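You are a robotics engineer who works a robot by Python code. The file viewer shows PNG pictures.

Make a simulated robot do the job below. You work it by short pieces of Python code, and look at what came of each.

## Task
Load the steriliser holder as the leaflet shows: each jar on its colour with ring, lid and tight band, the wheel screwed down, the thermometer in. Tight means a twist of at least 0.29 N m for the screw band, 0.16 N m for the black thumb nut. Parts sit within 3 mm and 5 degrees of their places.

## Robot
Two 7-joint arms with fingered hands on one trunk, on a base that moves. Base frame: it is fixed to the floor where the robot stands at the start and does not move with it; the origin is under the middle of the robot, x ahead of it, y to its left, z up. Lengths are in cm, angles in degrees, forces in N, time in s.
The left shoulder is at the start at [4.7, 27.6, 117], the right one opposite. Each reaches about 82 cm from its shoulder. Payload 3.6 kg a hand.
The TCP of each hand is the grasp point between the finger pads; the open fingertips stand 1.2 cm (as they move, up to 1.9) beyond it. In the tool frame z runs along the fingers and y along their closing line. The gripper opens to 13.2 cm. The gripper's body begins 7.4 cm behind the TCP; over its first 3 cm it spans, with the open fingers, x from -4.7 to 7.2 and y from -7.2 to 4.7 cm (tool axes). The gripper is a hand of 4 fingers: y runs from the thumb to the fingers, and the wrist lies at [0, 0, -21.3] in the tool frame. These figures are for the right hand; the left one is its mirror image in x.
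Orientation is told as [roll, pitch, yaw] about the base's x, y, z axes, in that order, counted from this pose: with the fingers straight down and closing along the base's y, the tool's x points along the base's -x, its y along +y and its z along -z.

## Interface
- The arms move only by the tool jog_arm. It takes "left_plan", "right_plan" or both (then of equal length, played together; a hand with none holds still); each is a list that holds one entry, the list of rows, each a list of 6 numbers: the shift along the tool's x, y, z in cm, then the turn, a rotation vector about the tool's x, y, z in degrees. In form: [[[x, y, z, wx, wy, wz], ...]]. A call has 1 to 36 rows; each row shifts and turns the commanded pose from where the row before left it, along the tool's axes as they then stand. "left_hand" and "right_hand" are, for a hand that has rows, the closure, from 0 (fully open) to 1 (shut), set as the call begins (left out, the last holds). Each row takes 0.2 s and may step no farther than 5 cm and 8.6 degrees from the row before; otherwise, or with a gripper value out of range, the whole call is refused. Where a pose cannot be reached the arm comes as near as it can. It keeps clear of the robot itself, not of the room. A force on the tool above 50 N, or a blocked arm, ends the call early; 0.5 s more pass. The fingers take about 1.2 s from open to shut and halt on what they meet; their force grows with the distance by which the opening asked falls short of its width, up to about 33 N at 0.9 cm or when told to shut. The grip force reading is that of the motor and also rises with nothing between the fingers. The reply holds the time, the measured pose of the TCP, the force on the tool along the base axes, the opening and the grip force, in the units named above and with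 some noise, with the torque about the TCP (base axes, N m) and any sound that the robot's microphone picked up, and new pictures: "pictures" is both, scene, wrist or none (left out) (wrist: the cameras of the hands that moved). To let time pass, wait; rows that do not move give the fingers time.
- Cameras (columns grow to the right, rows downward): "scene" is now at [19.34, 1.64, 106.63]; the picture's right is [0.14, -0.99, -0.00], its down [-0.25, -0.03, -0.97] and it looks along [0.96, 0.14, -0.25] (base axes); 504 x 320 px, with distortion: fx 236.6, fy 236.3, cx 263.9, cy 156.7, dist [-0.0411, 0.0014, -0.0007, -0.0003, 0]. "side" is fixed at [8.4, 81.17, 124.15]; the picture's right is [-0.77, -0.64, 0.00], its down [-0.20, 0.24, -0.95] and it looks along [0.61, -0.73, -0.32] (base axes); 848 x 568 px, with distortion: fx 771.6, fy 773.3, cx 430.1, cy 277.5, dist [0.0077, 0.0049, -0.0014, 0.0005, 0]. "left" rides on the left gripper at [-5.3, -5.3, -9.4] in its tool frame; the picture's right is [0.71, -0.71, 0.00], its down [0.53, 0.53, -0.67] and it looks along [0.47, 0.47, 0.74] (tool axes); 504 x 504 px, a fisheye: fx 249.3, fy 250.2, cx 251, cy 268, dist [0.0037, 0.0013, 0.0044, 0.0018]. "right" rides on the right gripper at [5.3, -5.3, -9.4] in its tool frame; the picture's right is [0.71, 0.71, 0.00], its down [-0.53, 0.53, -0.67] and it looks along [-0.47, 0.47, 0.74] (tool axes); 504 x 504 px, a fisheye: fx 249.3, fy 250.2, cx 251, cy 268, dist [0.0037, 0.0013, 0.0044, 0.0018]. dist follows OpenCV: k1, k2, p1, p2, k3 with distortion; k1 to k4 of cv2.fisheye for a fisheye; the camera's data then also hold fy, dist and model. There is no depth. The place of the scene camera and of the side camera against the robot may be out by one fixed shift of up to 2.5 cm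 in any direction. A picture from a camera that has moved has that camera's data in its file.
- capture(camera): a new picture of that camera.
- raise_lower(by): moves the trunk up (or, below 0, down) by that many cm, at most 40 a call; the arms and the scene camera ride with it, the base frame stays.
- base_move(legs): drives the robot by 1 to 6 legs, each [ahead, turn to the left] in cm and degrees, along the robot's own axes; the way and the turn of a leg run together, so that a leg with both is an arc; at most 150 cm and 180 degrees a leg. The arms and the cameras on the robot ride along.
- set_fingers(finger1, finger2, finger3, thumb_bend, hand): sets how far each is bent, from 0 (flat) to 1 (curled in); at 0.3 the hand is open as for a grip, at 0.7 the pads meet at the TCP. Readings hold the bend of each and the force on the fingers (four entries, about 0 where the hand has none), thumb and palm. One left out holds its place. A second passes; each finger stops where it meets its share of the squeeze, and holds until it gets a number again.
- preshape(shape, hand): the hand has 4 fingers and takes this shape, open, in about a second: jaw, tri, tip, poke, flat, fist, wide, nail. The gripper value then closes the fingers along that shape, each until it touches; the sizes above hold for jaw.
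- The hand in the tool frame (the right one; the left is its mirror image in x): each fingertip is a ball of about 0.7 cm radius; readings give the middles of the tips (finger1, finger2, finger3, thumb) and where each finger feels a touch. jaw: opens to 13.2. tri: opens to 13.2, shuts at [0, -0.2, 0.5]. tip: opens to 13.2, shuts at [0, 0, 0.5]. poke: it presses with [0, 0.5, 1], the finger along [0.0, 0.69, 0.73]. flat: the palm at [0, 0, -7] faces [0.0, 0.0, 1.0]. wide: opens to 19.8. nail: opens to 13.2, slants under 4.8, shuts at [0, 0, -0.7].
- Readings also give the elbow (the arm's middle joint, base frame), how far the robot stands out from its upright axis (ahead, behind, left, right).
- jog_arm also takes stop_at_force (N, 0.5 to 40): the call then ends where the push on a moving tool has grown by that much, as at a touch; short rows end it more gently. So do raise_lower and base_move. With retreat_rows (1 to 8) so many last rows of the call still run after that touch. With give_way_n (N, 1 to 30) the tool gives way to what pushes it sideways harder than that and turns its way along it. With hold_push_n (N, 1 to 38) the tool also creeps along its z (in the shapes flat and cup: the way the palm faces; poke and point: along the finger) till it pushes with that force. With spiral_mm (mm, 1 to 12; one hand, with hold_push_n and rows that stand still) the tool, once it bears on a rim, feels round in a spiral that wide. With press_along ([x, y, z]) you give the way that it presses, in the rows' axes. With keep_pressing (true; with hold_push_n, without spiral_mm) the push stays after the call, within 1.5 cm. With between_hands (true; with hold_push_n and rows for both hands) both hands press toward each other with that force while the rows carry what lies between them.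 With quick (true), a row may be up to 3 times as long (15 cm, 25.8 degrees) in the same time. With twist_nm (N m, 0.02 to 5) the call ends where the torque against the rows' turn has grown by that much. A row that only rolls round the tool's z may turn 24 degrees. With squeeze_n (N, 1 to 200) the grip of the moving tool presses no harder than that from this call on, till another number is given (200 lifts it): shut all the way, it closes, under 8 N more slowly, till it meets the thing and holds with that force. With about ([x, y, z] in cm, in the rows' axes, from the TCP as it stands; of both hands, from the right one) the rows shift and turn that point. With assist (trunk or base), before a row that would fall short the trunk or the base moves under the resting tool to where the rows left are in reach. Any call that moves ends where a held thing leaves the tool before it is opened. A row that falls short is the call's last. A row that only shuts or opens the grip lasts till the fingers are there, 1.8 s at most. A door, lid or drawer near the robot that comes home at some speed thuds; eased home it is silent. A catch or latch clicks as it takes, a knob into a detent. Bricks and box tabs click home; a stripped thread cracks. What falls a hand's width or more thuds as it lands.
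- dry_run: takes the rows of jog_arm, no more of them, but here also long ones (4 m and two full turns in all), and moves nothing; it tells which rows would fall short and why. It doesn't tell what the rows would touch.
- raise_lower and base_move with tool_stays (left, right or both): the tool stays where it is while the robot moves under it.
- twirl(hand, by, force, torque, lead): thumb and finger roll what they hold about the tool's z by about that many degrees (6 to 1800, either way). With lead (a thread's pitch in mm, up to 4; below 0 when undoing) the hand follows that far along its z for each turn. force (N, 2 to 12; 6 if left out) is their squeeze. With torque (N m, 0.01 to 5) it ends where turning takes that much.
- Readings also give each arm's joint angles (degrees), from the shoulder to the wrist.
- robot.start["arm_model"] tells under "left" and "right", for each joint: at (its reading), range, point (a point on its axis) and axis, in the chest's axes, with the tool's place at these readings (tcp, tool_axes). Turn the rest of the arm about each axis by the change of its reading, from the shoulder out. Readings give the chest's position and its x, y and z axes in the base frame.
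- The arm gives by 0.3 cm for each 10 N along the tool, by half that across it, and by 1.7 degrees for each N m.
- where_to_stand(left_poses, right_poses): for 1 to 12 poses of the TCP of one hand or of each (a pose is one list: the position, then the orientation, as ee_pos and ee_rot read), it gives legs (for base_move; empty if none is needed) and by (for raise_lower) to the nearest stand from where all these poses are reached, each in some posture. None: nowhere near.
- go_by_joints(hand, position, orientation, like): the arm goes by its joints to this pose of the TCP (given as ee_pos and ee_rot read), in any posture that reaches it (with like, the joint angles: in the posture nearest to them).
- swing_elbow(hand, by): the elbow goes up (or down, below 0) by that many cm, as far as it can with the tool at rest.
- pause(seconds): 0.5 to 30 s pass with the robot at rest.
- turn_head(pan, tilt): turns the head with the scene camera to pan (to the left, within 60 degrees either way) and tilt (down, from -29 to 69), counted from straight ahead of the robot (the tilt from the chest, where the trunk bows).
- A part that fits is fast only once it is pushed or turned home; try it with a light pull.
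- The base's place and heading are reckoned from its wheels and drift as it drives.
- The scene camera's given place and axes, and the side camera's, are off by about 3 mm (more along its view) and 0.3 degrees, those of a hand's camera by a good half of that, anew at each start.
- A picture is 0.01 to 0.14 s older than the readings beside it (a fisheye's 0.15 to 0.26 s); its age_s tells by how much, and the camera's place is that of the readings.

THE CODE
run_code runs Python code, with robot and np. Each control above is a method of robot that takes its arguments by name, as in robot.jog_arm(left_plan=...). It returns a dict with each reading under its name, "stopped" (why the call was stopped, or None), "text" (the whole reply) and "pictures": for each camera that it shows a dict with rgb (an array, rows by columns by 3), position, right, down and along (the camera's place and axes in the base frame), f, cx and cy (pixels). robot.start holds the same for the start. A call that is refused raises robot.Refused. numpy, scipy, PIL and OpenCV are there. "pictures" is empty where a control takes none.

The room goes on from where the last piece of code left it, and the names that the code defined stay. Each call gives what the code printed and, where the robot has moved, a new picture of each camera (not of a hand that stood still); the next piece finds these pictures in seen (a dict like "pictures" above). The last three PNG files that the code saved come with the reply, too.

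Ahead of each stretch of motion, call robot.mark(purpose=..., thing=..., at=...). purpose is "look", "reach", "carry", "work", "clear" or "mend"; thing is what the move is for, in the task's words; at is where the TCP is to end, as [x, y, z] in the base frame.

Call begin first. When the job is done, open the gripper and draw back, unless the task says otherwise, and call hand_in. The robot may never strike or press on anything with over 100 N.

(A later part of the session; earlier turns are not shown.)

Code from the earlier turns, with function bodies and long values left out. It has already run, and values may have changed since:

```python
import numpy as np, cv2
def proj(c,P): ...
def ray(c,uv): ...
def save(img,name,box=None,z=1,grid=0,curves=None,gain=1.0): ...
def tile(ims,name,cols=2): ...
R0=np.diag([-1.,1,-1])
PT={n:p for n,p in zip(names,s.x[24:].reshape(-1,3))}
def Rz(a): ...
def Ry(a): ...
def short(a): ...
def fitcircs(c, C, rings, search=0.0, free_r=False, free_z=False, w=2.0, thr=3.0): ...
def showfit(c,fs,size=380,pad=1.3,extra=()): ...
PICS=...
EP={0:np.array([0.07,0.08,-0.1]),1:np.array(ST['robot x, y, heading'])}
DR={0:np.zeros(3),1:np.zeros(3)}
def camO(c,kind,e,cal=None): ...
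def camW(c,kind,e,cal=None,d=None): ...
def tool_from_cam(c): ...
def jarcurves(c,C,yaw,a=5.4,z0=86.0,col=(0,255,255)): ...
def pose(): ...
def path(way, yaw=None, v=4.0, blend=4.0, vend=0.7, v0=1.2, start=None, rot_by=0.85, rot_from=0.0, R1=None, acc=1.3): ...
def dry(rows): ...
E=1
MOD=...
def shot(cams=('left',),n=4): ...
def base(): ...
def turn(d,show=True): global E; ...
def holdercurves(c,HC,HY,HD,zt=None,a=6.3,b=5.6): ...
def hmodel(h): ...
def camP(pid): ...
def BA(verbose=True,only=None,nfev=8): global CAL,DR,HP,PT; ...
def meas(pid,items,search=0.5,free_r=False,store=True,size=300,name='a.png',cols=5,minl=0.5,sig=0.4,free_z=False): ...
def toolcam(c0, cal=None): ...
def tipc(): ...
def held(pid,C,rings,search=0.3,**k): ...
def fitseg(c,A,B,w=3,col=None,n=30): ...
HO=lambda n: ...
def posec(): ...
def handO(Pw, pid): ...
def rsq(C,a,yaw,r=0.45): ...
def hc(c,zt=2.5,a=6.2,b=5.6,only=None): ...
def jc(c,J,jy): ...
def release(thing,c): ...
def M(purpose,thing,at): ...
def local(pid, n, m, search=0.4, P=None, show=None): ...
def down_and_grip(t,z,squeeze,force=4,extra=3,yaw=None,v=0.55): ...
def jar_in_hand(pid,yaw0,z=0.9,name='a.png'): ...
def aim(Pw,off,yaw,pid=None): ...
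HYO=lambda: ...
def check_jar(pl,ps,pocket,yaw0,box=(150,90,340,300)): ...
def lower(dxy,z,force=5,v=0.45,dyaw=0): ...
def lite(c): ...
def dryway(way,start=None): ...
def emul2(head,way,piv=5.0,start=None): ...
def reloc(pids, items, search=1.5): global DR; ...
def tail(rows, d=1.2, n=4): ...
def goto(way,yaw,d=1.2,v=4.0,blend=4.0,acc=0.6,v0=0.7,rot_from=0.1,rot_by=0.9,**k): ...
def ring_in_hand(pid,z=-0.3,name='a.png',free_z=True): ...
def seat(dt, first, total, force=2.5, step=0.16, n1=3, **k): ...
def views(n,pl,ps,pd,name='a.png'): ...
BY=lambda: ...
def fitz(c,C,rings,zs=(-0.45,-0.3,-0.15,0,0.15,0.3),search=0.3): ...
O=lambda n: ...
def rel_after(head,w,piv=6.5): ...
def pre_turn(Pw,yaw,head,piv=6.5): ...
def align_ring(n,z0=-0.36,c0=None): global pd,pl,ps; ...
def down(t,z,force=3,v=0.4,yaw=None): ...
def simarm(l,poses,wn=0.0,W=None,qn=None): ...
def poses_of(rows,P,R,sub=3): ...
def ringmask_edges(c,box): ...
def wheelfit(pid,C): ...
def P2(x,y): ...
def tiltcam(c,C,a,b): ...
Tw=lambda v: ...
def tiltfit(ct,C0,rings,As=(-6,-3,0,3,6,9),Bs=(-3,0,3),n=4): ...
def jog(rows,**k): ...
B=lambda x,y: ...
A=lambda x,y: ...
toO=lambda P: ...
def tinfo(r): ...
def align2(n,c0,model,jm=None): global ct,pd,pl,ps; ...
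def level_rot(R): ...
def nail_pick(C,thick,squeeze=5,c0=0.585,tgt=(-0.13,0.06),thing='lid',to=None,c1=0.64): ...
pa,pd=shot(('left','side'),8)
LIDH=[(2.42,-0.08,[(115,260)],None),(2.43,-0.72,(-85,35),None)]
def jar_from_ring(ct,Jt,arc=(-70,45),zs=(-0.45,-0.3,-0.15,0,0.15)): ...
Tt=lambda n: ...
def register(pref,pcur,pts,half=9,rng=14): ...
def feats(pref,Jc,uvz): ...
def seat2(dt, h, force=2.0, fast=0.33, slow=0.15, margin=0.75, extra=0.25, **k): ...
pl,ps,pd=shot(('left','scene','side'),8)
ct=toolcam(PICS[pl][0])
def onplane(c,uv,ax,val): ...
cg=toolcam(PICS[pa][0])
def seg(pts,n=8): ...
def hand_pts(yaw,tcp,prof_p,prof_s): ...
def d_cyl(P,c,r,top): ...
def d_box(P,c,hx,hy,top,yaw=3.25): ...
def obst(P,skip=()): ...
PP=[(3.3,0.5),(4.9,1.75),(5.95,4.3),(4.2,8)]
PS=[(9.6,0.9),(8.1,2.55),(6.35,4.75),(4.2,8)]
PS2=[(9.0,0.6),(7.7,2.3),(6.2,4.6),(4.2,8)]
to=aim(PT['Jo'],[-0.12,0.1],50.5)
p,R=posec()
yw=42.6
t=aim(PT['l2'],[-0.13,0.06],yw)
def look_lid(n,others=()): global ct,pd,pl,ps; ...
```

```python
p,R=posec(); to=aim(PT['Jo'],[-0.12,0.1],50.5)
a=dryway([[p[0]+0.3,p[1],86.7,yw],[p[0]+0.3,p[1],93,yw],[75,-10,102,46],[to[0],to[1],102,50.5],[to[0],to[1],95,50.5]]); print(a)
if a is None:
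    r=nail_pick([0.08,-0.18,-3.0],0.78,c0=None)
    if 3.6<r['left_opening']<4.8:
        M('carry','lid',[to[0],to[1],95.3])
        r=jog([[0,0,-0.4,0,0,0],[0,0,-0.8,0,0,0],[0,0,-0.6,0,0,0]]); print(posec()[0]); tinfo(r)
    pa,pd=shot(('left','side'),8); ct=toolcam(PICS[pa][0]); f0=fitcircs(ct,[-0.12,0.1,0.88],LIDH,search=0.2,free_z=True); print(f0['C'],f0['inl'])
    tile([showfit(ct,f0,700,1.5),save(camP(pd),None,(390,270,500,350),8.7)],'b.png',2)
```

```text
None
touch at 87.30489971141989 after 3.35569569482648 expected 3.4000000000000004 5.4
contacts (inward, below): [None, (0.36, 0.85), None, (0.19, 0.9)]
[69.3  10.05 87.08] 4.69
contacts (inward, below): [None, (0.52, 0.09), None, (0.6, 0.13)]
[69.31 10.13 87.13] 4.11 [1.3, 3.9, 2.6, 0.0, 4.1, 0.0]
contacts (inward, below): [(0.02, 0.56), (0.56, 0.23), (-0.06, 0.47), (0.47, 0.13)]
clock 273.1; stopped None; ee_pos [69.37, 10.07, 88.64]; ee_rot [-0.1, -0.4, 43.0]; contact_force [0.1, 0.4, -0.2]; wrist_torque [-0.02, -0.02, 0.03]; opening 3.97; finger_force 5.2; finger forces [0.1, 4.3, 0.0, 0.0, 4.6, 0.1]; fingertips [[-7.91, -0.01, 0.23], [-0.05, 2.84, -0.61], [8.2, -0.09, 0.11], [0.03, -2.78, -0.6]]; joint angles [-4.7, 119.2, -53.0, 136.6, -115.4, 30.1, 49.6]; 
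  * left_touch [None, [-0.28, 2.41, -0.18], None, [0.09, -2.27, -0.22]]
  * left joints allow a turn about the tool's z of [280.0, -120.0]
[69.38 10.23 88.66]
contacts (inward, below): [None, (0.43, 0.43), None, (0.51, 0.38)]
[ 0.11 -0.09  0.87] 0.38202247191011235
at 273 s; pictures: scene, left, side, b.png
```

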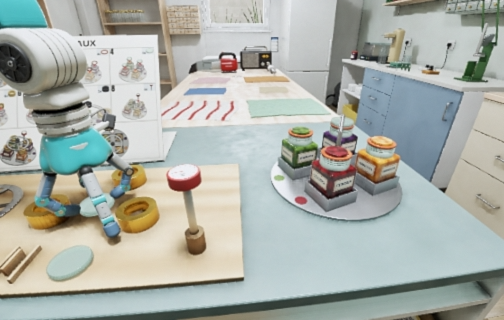

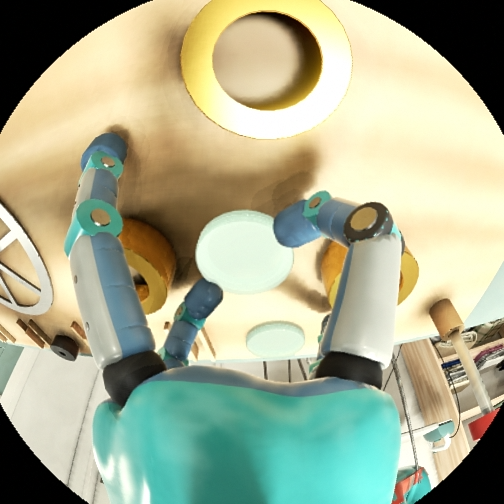

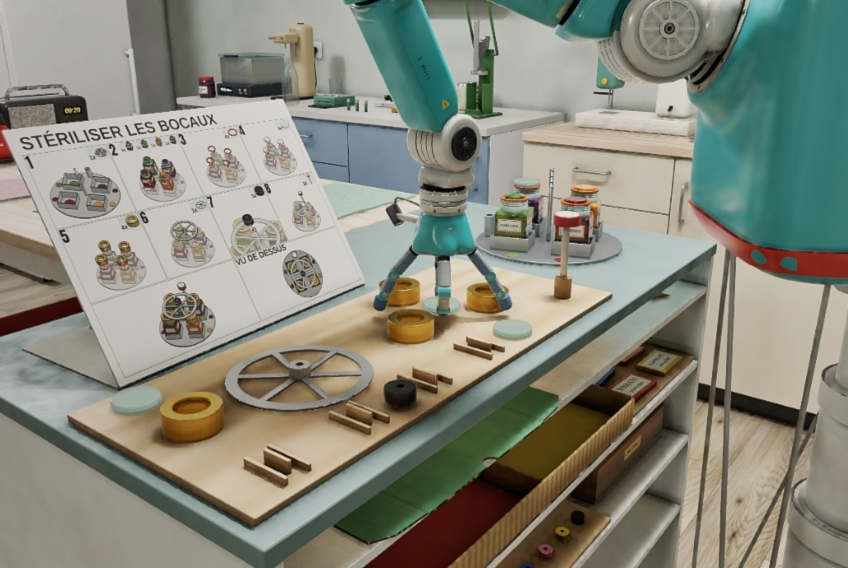

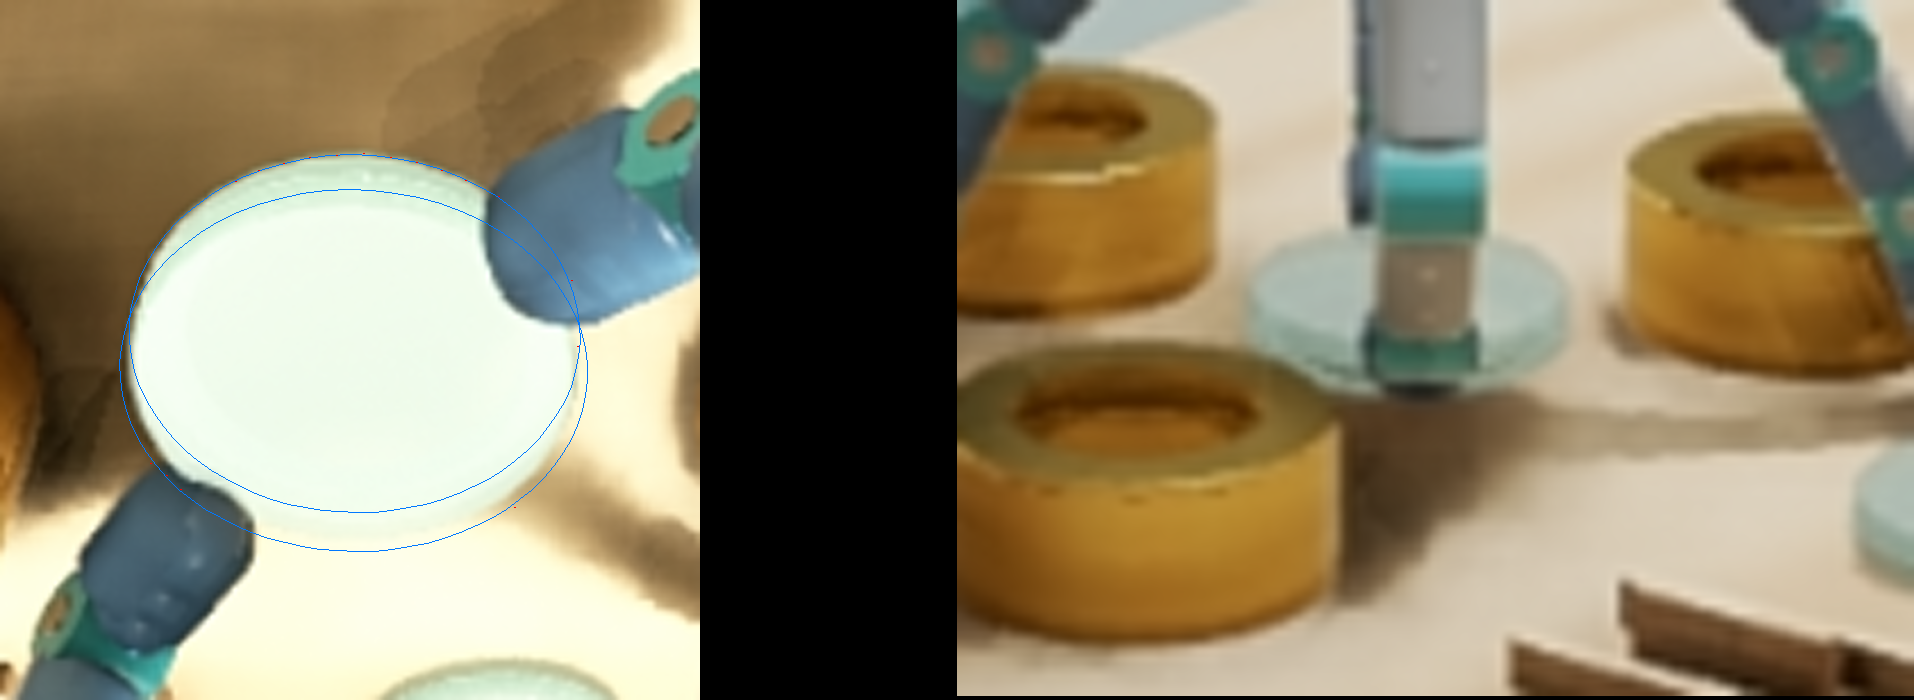

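```python
f0=fitz(ct,[0.0,0.1,0.5],LIDH,zs=(-0.3,-0.15,0,0.15,0.3),search=0.2); print(f0['C'],f0['inl'])
p,R=posec(); yw=50.5; t=aim(PT['Jo'],f0['C'],yw)+[0.05,0.05,0]
r=goto([[p[0],p[1],92.5],[75,-10,101.5],[76.3,-30,102.3],[t[0],t[1],101.8],[t[0],t[1],97.3]],yw,d=1.0,v=2.6,blend=2.5,acc=0.35,v0=0.4); tinfo(r)
def align_lid(n,c0,arc=(-70,45)):
    global pl,ps,pd,ct
    pl,ps,pd=shot(('left','scene','side'),8); ct=toolcam(PICS[pl][0]); p,R=tool_from_cam(PICS[pl][0])
    f=fitcircs(ct,c0,LIDH,search=0.2,free_z=True); print('lid',f['C'],'%.2f'%f['inl'])
    Tt=lambda n: R0@R.T@(handO(PT[n],pl)-p); print('model',Tt(n)); gs=jar_from_ring(ct,Tt(n),arc)
    u=proj(camP(pd),PT[n]); v=proj(camP(ps),PT[n])
    tile([showfit(ct,[f,gs[2]],600,1.15),save(camP(pd),None,(u[0]-25,u[1]-28,u[0]+25,u[1]+22),12),save(camP(ps),None,(v[0]-30,v[1]-34,v[0]+30,v[1]+26),10)],'b.png',3)
    return f,gs
f,gs=align_lid('Jo',f0['C'])
```

```text
[-0.02  0.06  0.49] 0.7640449438202247
clock 279.9; stopped None; ee_pos [76.79, -37.91, 97.55]; ee_rot [-0.2, 0.1, 50.5]; contact_force [0.0, 0.0, 0.0]; wrist_torque [0.03, 0.02, 0.04]; opening 3.97; finger_force 4.8; finger forces [0.0, 4.2, 0.0, 0.0, 5.5, 0.0]; fingertips [[-7.91, -0.01, 0.23], [-0.07, 2.59, -0.62], [7.98, 0.02, 0.2], [-0.05, -2.69, -0.72]]; joint angles [69.0, 39.3, -55.2, 67.4, -105.5, 94.2, 48.4]; 
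  * left_touch [None, [-0.06, 2.32, -0.01], None, [0.02, -2.26, -0.3]]
  * left joints allow a turn about the tool's z of [220.0, -140.0]
rows 31 cam tcp [ 76.84 -37.74  97.56] [-0.17  0.19 50.47]
contacts (inward, below): [None, (0.27, 0.61), None, (0.43, 0.42)]
lid [-0.04  0.04  0.38] 0.45
model [ 0.01  0.13 -1.63]
   [-0.02  0.26 -2.08] 0.82 0.18
   [ 0.03  0.22 -1.93] 0.82 0.20
   [ 0.08  0.18 -1.78] 0.85 0.25
   [ 0.13  0.14 -1.63] 0.85 0.27
   [ 0.17  0.09 -1.48] 0.82 0.30
at 280 s; pictures: scene, left, side, b.png
```

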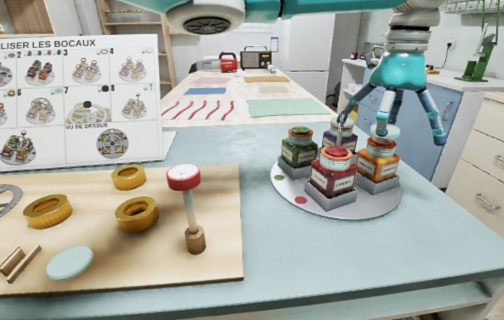

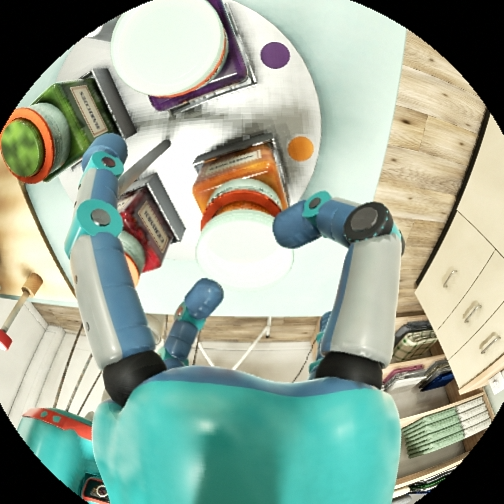

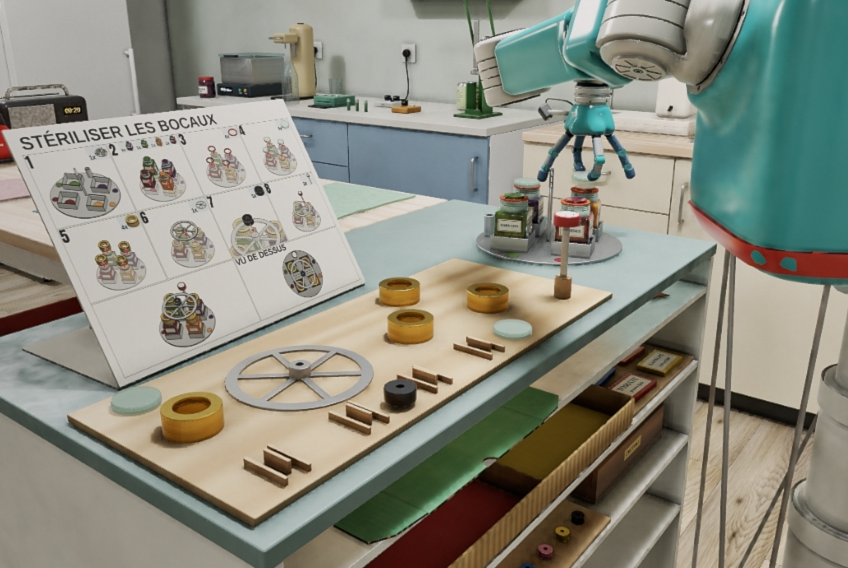

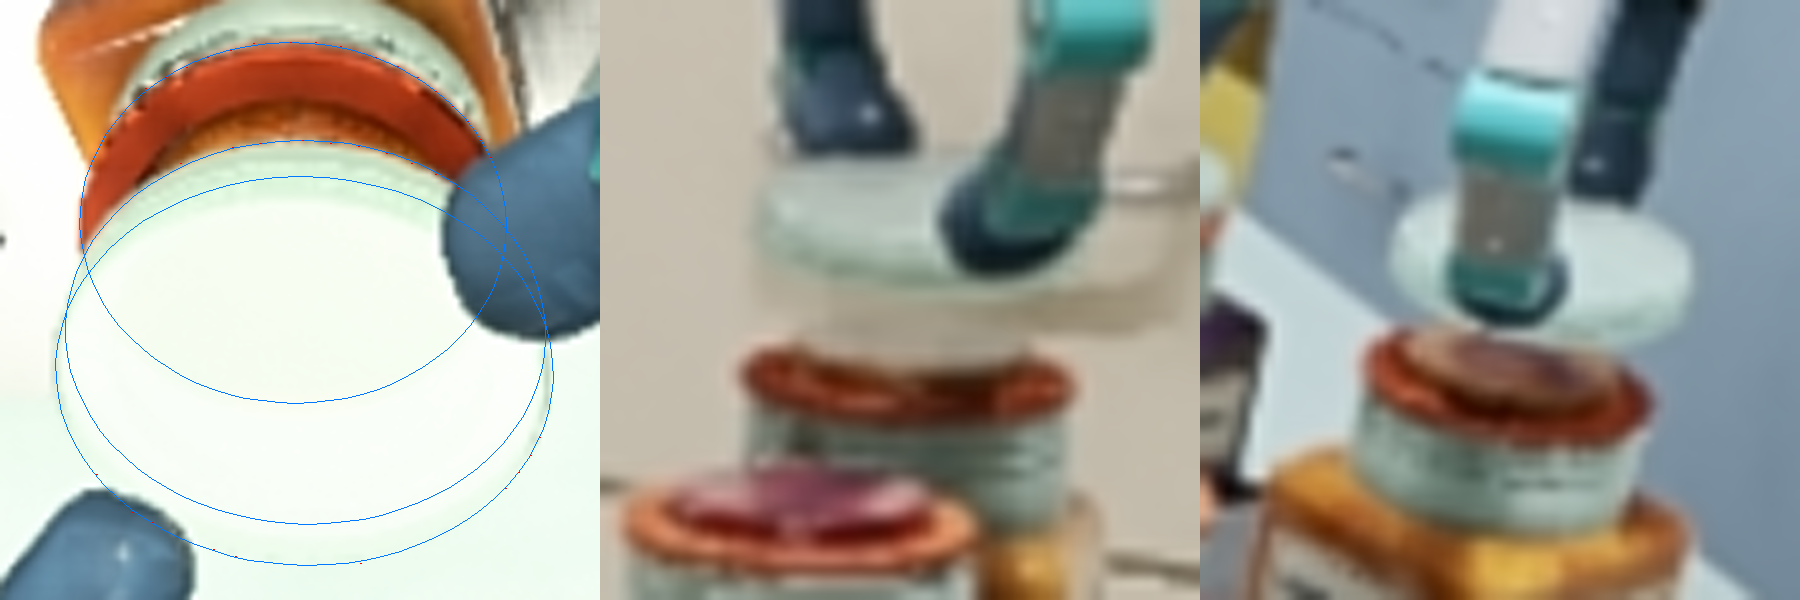

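```python
r=seat2([0.07,0.15],1.96)
pl,ps,pd=shot(('left','scene','side'),8); views('Jo',pl,ps,pd,'b.png')
```

```text
clock 282.0; stopped stopped in row 8 (left hand): the force on the tool changed by as much as was asked; the commanded pose now lies on the row's line, as far along as the tool got; ee_pos [76.75, -37.63, 96.02]; ee_rot [-0.2, 0.1, 50.5]; contact_force [0.3, 0.0, -0.4]; wrist_torque [0.01, -0.02, 0.0]; opening 3.95; finger_force 4.8; finger forces [0.1, 4.9, 0.0, 0.0, 6.3, 0.0]; fingertips [[-7.91, -0.01, 0.23], [0.12, 2.68, -0.78], [7.98, 0.02, 0.2], [-0.05, -2.69, -0.72]]; joint angles [67.6, 39.0, -55.8, 67.3, -106.2, 92.7, 48.3]; 
  * left_touch [None, [-0.03, 2.34, -0.13], None, [0.02, -2.29, -0.26]]
  * left joints allow a turn about the tool's z of [220.0, -130.0]
  * stopped in row 8 (left hand) the force on the tool changed by as much as was asked; the commanded pose now lies on the row's line, as far along as the tool got
cam tcp [ 76.67 -37.66  95.98] [-0.2   0.25 50.42] moved (tool level) [-0.05  0.18 -1.58] expected 1.96
contacts (inward, below): [None, (0.35, 0.65), None, (0.4, 0.46)]
at 282 s; pictures: scene, left, side, b.png
```

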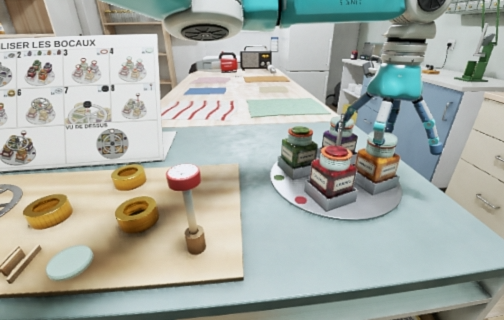

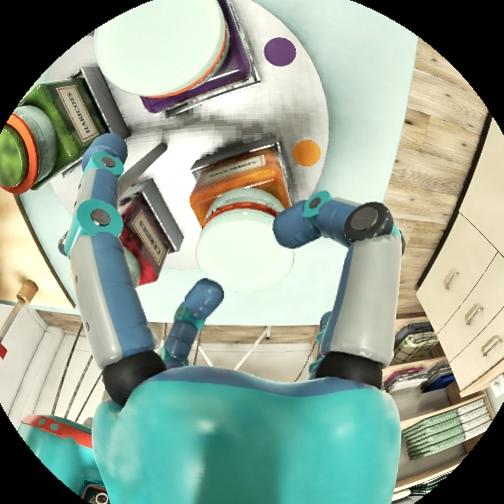

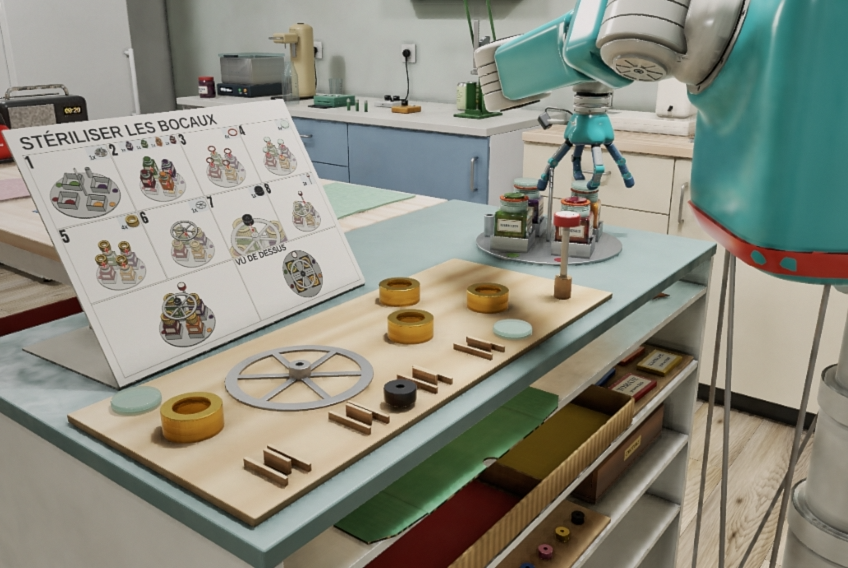

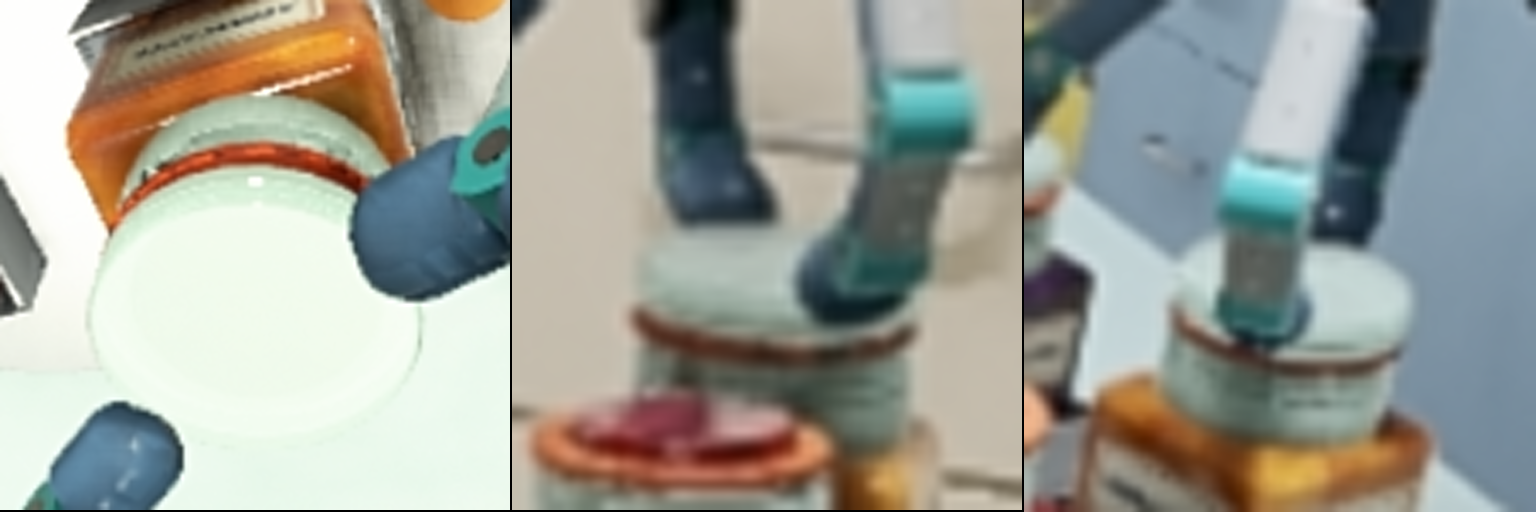

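```python
ct=toolcam(PICS[pl][0]); b_=tiltfit(ct,[-0.04,0.05,0.35],LIDH,As=(-6,-3,0,3),Bs=(-3,0,3),n=4)
p,R=tool_from_cam(PICS[pl][0]); Tt=lambda n: R0@R.T@(handO(PT[n],pl)-p); print(Tt('Jo')); gs=jar_from_ring(ct,Tt('Jo'),(-50,40))
def crop(pid,P,w=22,z=16,dv=0):
    c=camP(pid); u=proj(c,P); return save(c,None,(int(u[0]-w),int(u[1]-w*0.8+dv),int(u[0]+w),int(u[1]+w*0.8+dv)),z)
tile([showfit(b_[5],b_[4],704,1.3),crop(pd,PT['Jo']),crop(ps,PT['Jo']),crop(pd,PT['Jp'])],'b.png',2)
```

```text
0.67 (-3, 0, array([-0.16,  0.2 , -0.07]))
0.63 (-3, -3, array([-0.07,  0.09,  0.16]))
0.57 (-6, -3, array([0.03, 0.03, 0.32]))
0.47 (0, 3, array([-0.03,  0.1 ,  0.32]))
[ 0.06 -0.05 -0.06]
   [-0.13  0.1  -0.51] 0.90 0.26
   [-0.06  0.05 -0.36] 0.87 0.24
   [-0.01  0.01 -0.21] 0.87 0.18
   [-0.17  0.24 -0.06] 0.87 0.16
   [-0.11  0.18  0.09] 0.83 0.14
at 282 s; pictures: b.png
```

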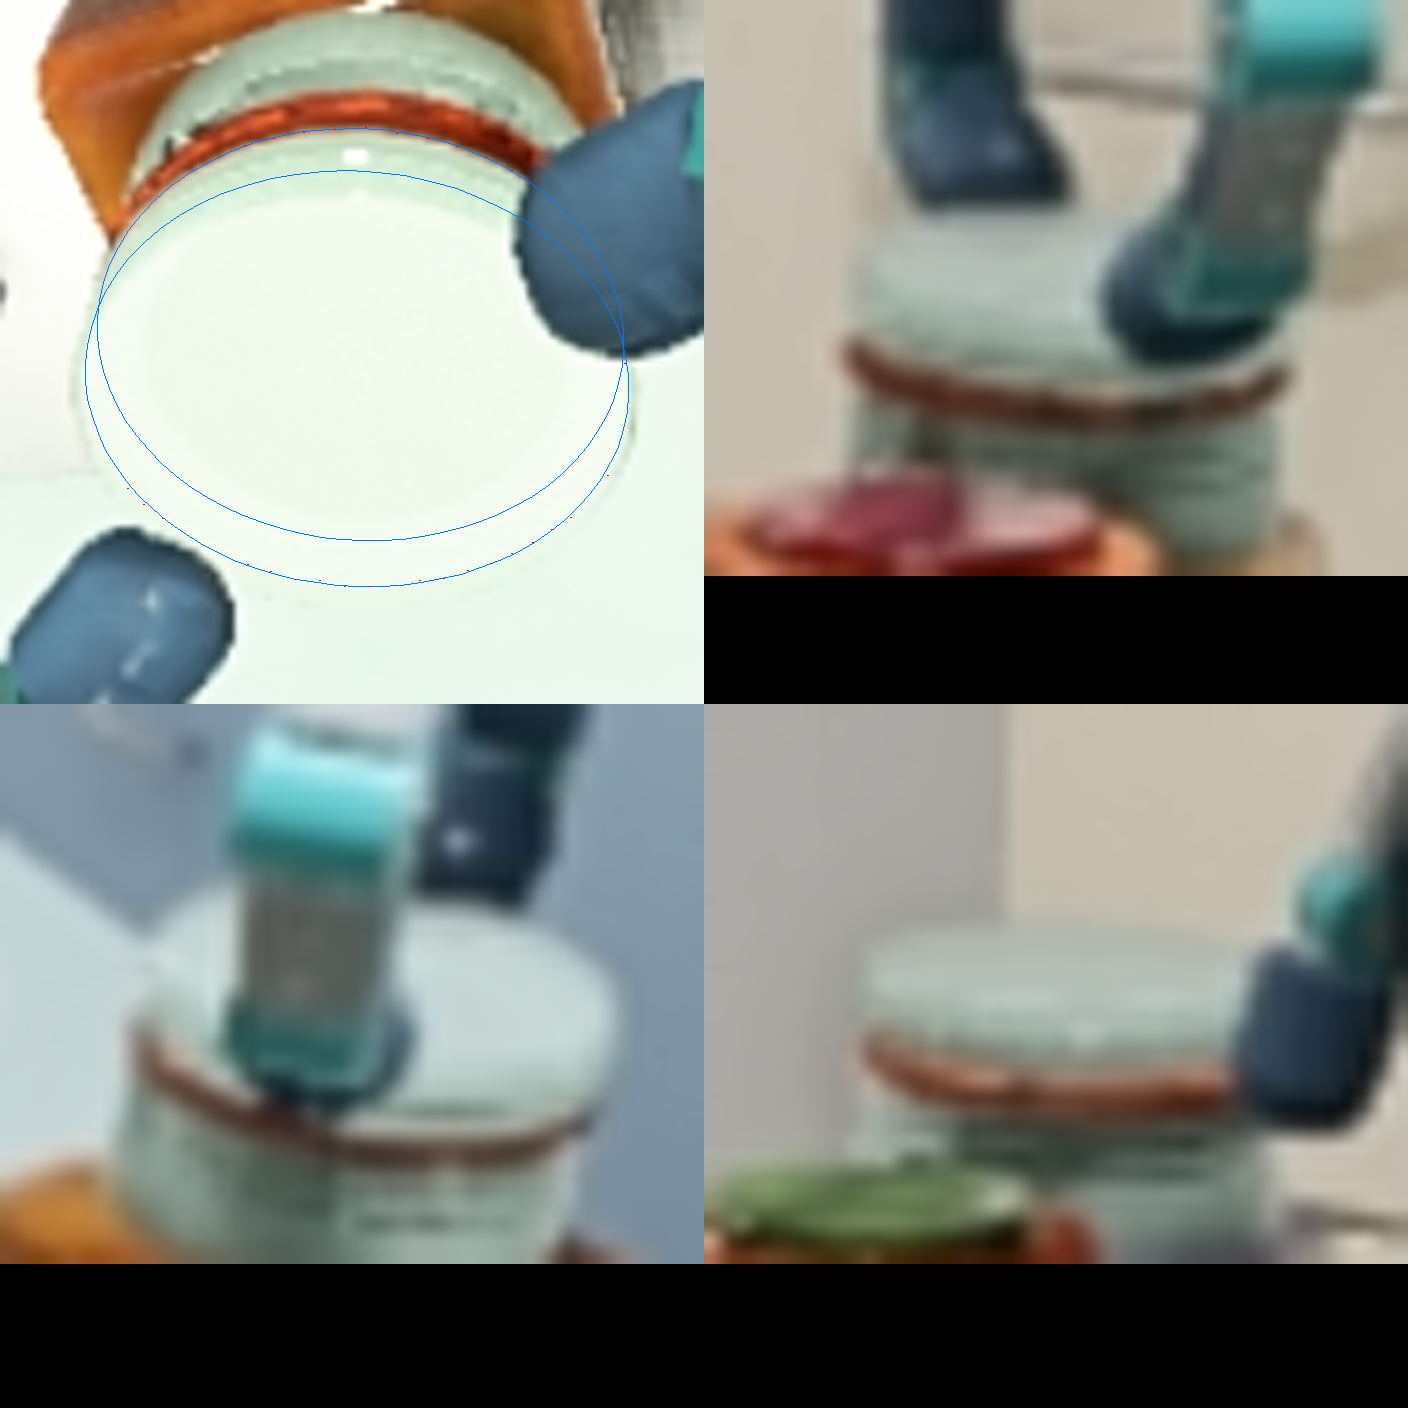

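```python
r=release('lid',0.585)
pl,ps,pd=shot(('left','scene','side'),8)
ct=toolcam(PICS[pl][0]); b_=tiltfit(ct,[-0.04,0.05,0.15],LIDH,As=(-3,0,3),Bs=(-3,0,3),n=3)
tile([showfit(b_[5],b_[4],704,1.3),crop(pd,PT['Jo']),crop(ps,PT['Jo'])],'b.png',3)
```

```text
opened 283.3 5.39 [0.1, 0.1, 0.0, 0.0, 0.0, 0.0] [0.7, -0.8, 0.4] [[-9.35, -0.01, -0.73], [0.0, 3.35, -0.26], [9.44, -0.04, -0.83], [0.07, -3.4, -0.43]]
0.89 (-3, -3, array([-0.03,  0.06,  0.21]))
0.84 (0, -3, array([-0.2 ,  0.12, -0.01]))
0.78 (3, 0, array([ 0.  , -0.08,  0.08]))
at 283 s; pictures: scene, left, side
```

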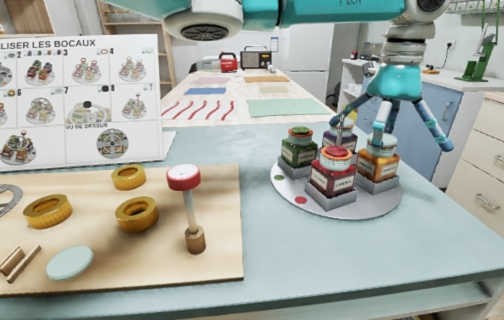

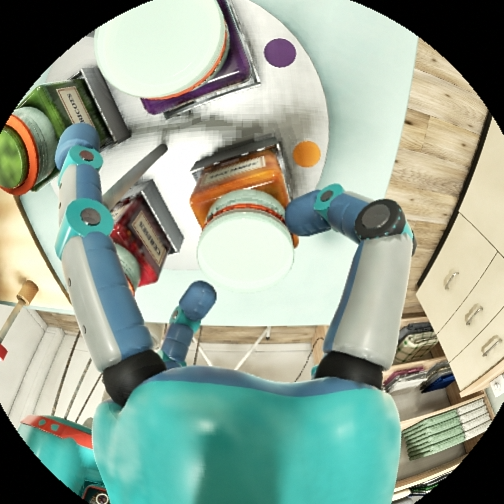

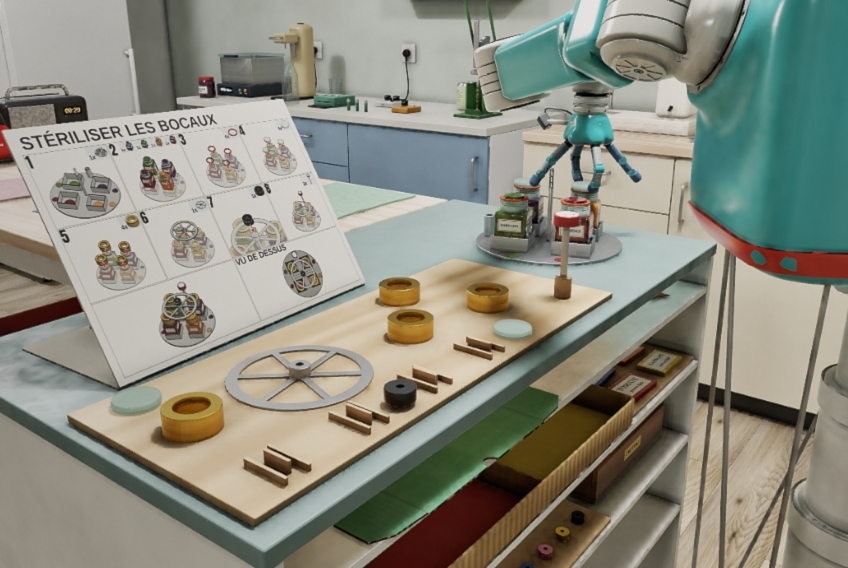

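```python
tile([save(camP(pl),None,(185,180,315,300),5.4),crop(pd,PT['Jo']),crop(ps,PT['Jo']),save(camP('left82'),None,(185,180,315,300),5.4)],'b.png',2)
print(np.round(tool_from_cam(PICS['left82'][0])[0],2))
```

```text
[ 86.47 -33.62  95.24]
at 283 s; pictures: b.png
```

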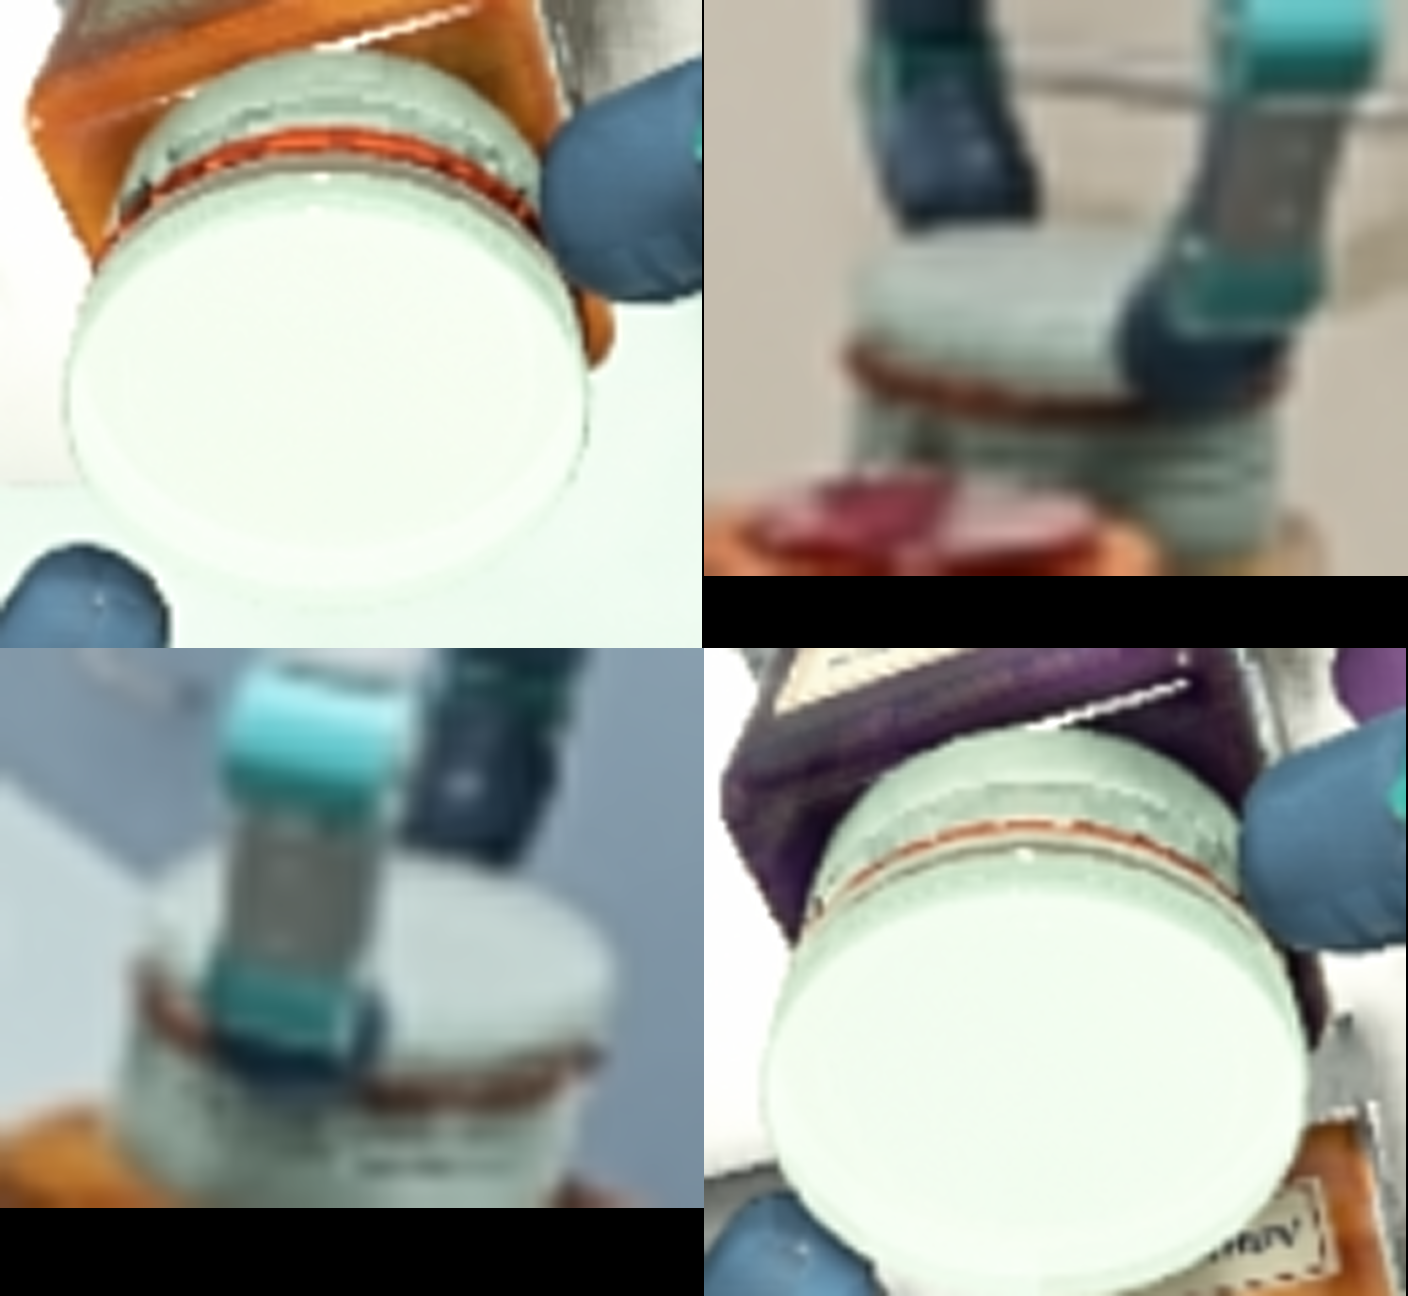

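```python
for n in ['l3']:
    res_=[]
    for y in range(0,180,4):
        P=np.vstack([hand_pts(y,np.r_[PT[n][:2],86.87],PP,PS),hand_pts(y,np.r_[PT[n][:2],86.87],PP,PS2)]); o=obst(P,(n,'l2')); k=min(o,key=o.get); res_.append((y,round(float(o[k]),2),k))
    print(n,[x for x in res_ if x[1]>0.2])
p,R=posec(); L3,L1,JR,JG=O('l3'),O('l1'),O('Jr'),O('Jg')
def W_(P,z,y): return [P[0],P[1],z,y]
up=[p[0],p[1],102.5,50]
for hd in [-50.3,-44,-38,-32,-26]:
    e=lambda way: short(emul2(hd,way,6.5))
    s=rel_after(hd,up) if hd>-50 else up
    print(hd,np.round(s,1),'| l3',e([s,W_(L3,96,5),W_(L3,86.7,5),W_(L3,96,5),[70,0,102,0],W_(JR,102,-5),W_(JR,95,-5)]),
      '| +l1',e([s,W_(L3,96,5),W_(L3,86.7,5),W_(L3,96,5),[70,0,102,0],W_(JR,102,-5),W_(JR,95,-5),W_(JR,102,-5),[72,10,102,-30],W_(L1,95,-60),W_(L1,86.7,-60),W_(L1,95,-60),[75,10,102,-45],W_(JG,102,-40),W_(JG,95,-40)]))
```

```text
l3 [(0, 0.29, 'r4'), (4, 0.28, 'r4'), (8, 0.29, 'r4'), (12, 0.32, 'r4'), (16, 0.36, 'r4'), (20, 0.42, 'r4'), (24, 0.5, 'r4'), (28, 0.61, 'r4'), (60, 0.57, 'bB'), (64, 0.32, 'r4'), (120, 0.3, 'bD'), (172, 0.34, 'r4'), (176, 0.31, 'r4')]
-50.3 [ 76.8 -37.5 102.5  50. ] | l3 row 2, 3, 4, 5 joint 4, 6 at it 15.8 | +l1 row 2, 3, 4, 5 joint 4, 6 at it 15.8
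-44 [ 79.1 -31.7 102.5  56.3] | l3 row 2, 3, 4, 5 joint 4 at its e 11.0 | +l1 row 2, 3, 4, 5 joint 4 at its e 11.0
-38 [ 80.6 -26.1 102.5  62.3] | l3 row 2, 3, 4 joint 4 at its e 6.6 | +l1 row 2, 3, 4 joint 4 at its e 6.6
-32 [ 81.6 -20.3 102.5  68.3] | l3 row 2, 4 joint 4 at its e 2.0 | +l1 row 2, 4 joint 4 at its e 2.0
-26 [ 81.9 -14.4 102.5  74.3] | l3 ok | +l1 ok
at 283 s; pictures: scene, side
```

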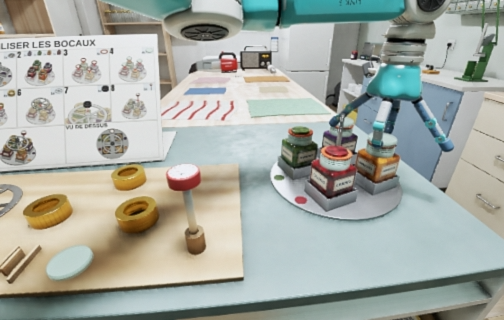

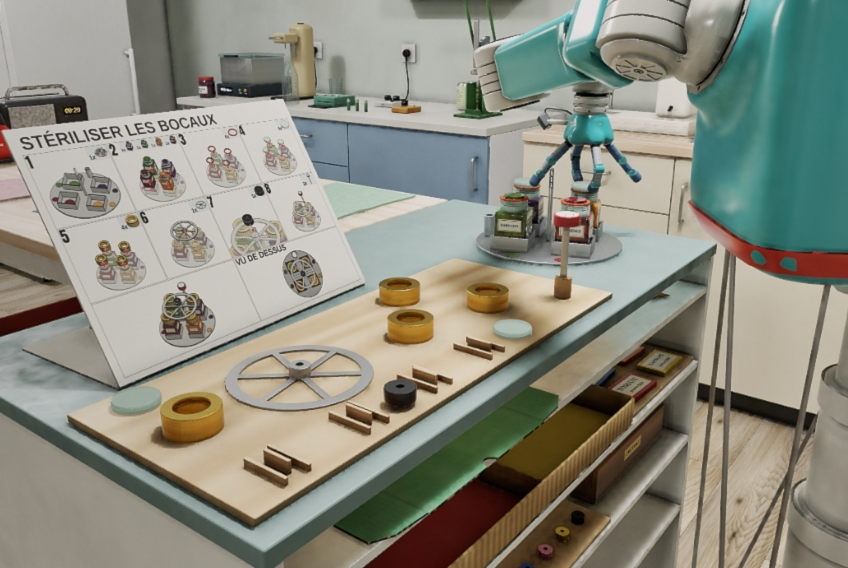

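```python
BA_,BB_,BC_,BD_=O('bA'),O('bB'),O('bC'),O('bD')
for hd in [-31,-29,-27]:
    e=lambda way: short(emul2(hd,way,6.5))
    s=rel_after(hd,up)
    w1=[s,[72,-2,102,40],W_(L3,94,25),W_(L3,86.5,25),W_(L3,92,25),[70,0,102,10],W_(JR,102,-5),W_(JR,95,-5)]
    w2=[W_(JR,102,-5),[72,10,102,-30],W_(L1,95,-60),W_(L1,86.5,-60),W_(L1,95,-60),[75,10,102,-45],W_(JG,103,-40),W_(JG,95,-40)]
    print(hd,np.round(s,1),'| l3',e(w1),'| +l1',e(w1+w2),'| green+1.5',e([s,W_(JG+[1.0,-1.1,0],103,-40),W_(JG+[1.0,-1.1,0],95,-40)]),'| green+3',e([s,W_(JG+[2.0,-2.2,0],103,-40),W_(JG+[2.0,-2.2,0],95,-40)]),
      '| l3-1.5',e([s,[72,-2,102,40],W_(L3+[-1.5,0,0],93,25),W_(L3+[-1.5,0,0],86.5,25)]))
# leaflet clearance for the far lid
print(PT['l1'],PT['bA'])
```

```text
-31 [ 81.7 -19.3 102.5  69.3] | l3 ok | +l1 ok | green+1.5 ok | green+3 ok | l3-1.5 row 3 joint 4 at its e 2.2
-29 [ 81.8 -17.3 102.5  71.3] | l3 ok | +l1 ok | green+1.5 ok | green+3 row 3 the arm is stret 1.0 | l3-1.5 row 3 joint 4 at its e 0.9
-27 [ 81.9 -15.4 102.5  73.3] | l3 ok | +l1 ok | green+1.5 ok | green+3 row 2, 3 the arm is stret 0.8 | l3-1.5 ok
[77.81 47.76 87.6 ] [69.25 46.78 89.36]
at 283 s; pictures: scene, side
```

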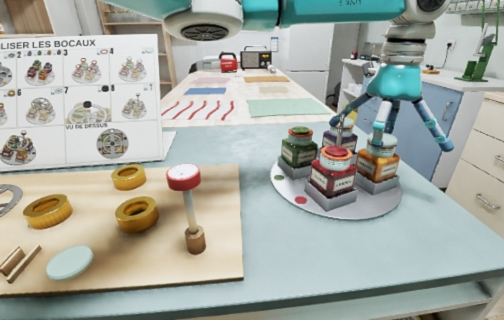

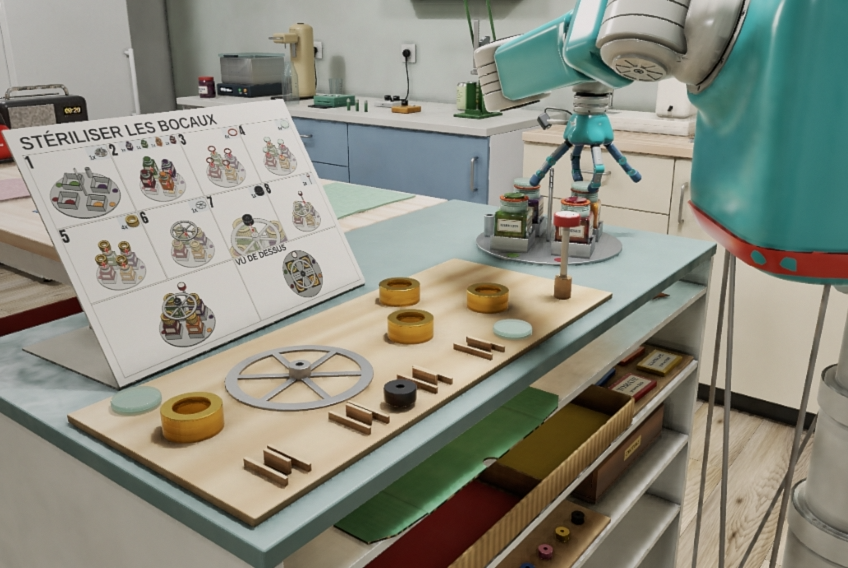

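```python
p,R=posec(); M('reach','lid',[L3[0],L3[1],86.9])
r=goto([[p[0],p[1],102.6],[75.5,-31,102.6],[72.5,-20,102.6]],22,d=0,v=3.4,blend=2.2,acc=0.6,v0=0.6,rot_from=0.35,rot_by=1.0)
r=turn(20.8)
pl,ps,pd=shot(('left','scene','side'),8)
print(DR[E],EP[E],posec()[0])
```

```text
clock 286.1; stopped None; ee_pos [72.46, -20.06, 102.73]; ee_rot [0.0, 0.2, 22.2]; contact_force [0.3, 0.1, 0.3]; wrist_torque [-0.01, 0.05, 0.02]; opening 5.45; finger_force 0.2; finger forces [0.1, 0.0, 0.0, 0.0, 0.0, 0.1]; fingertips [[-9.57, -0.05, -0.95], [0.0, 3.35, -0.26], [9.37, 0.08, -0.71], [0.01, -3.44, -0.36]]; joint angles [54.8, 70.6, -45.5, 115.3, -92.5, 97.3, 36.7]; 
  * left joints allow a turn about the tool's z of [200.0, -130.0]
rows 12 cam tcp [ 72.39 -20.19 102.91] [ 0.01  0.29 22.2 ]
clock 290.1; stopped None; ee_pos [72.24, -3.42, 102.91]; ee_rot [-0.1, 0.2, 42.7]; contact_force [0.2, 0.1, 0.1]; wrist_torque [-0.02, 0.02, -0.04]; opening 5.45; finger_force 0.0; finger forces [0.0, 0.0, 0.1, 0.1, 0.0, 0.0]; fingertips [[-9.57, -0.05, -0.95], [0.0, 3.35, -0.26], [9.37, 0.08, -0.71], [0.01, -3.44, -0.36]]; joint angles [54.8, 70.6, -45.5, 115.2, -92.4, 97.4, 36.6]; 
base [ 20.73 -11.13 -29.8 ]
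[-0.27  0.22 -1.29] [ 20.73 -11.13 -29.8 ] [ 72.25  -3.28 102.84]
at 290 s; pictures: scene, right, left, side
```

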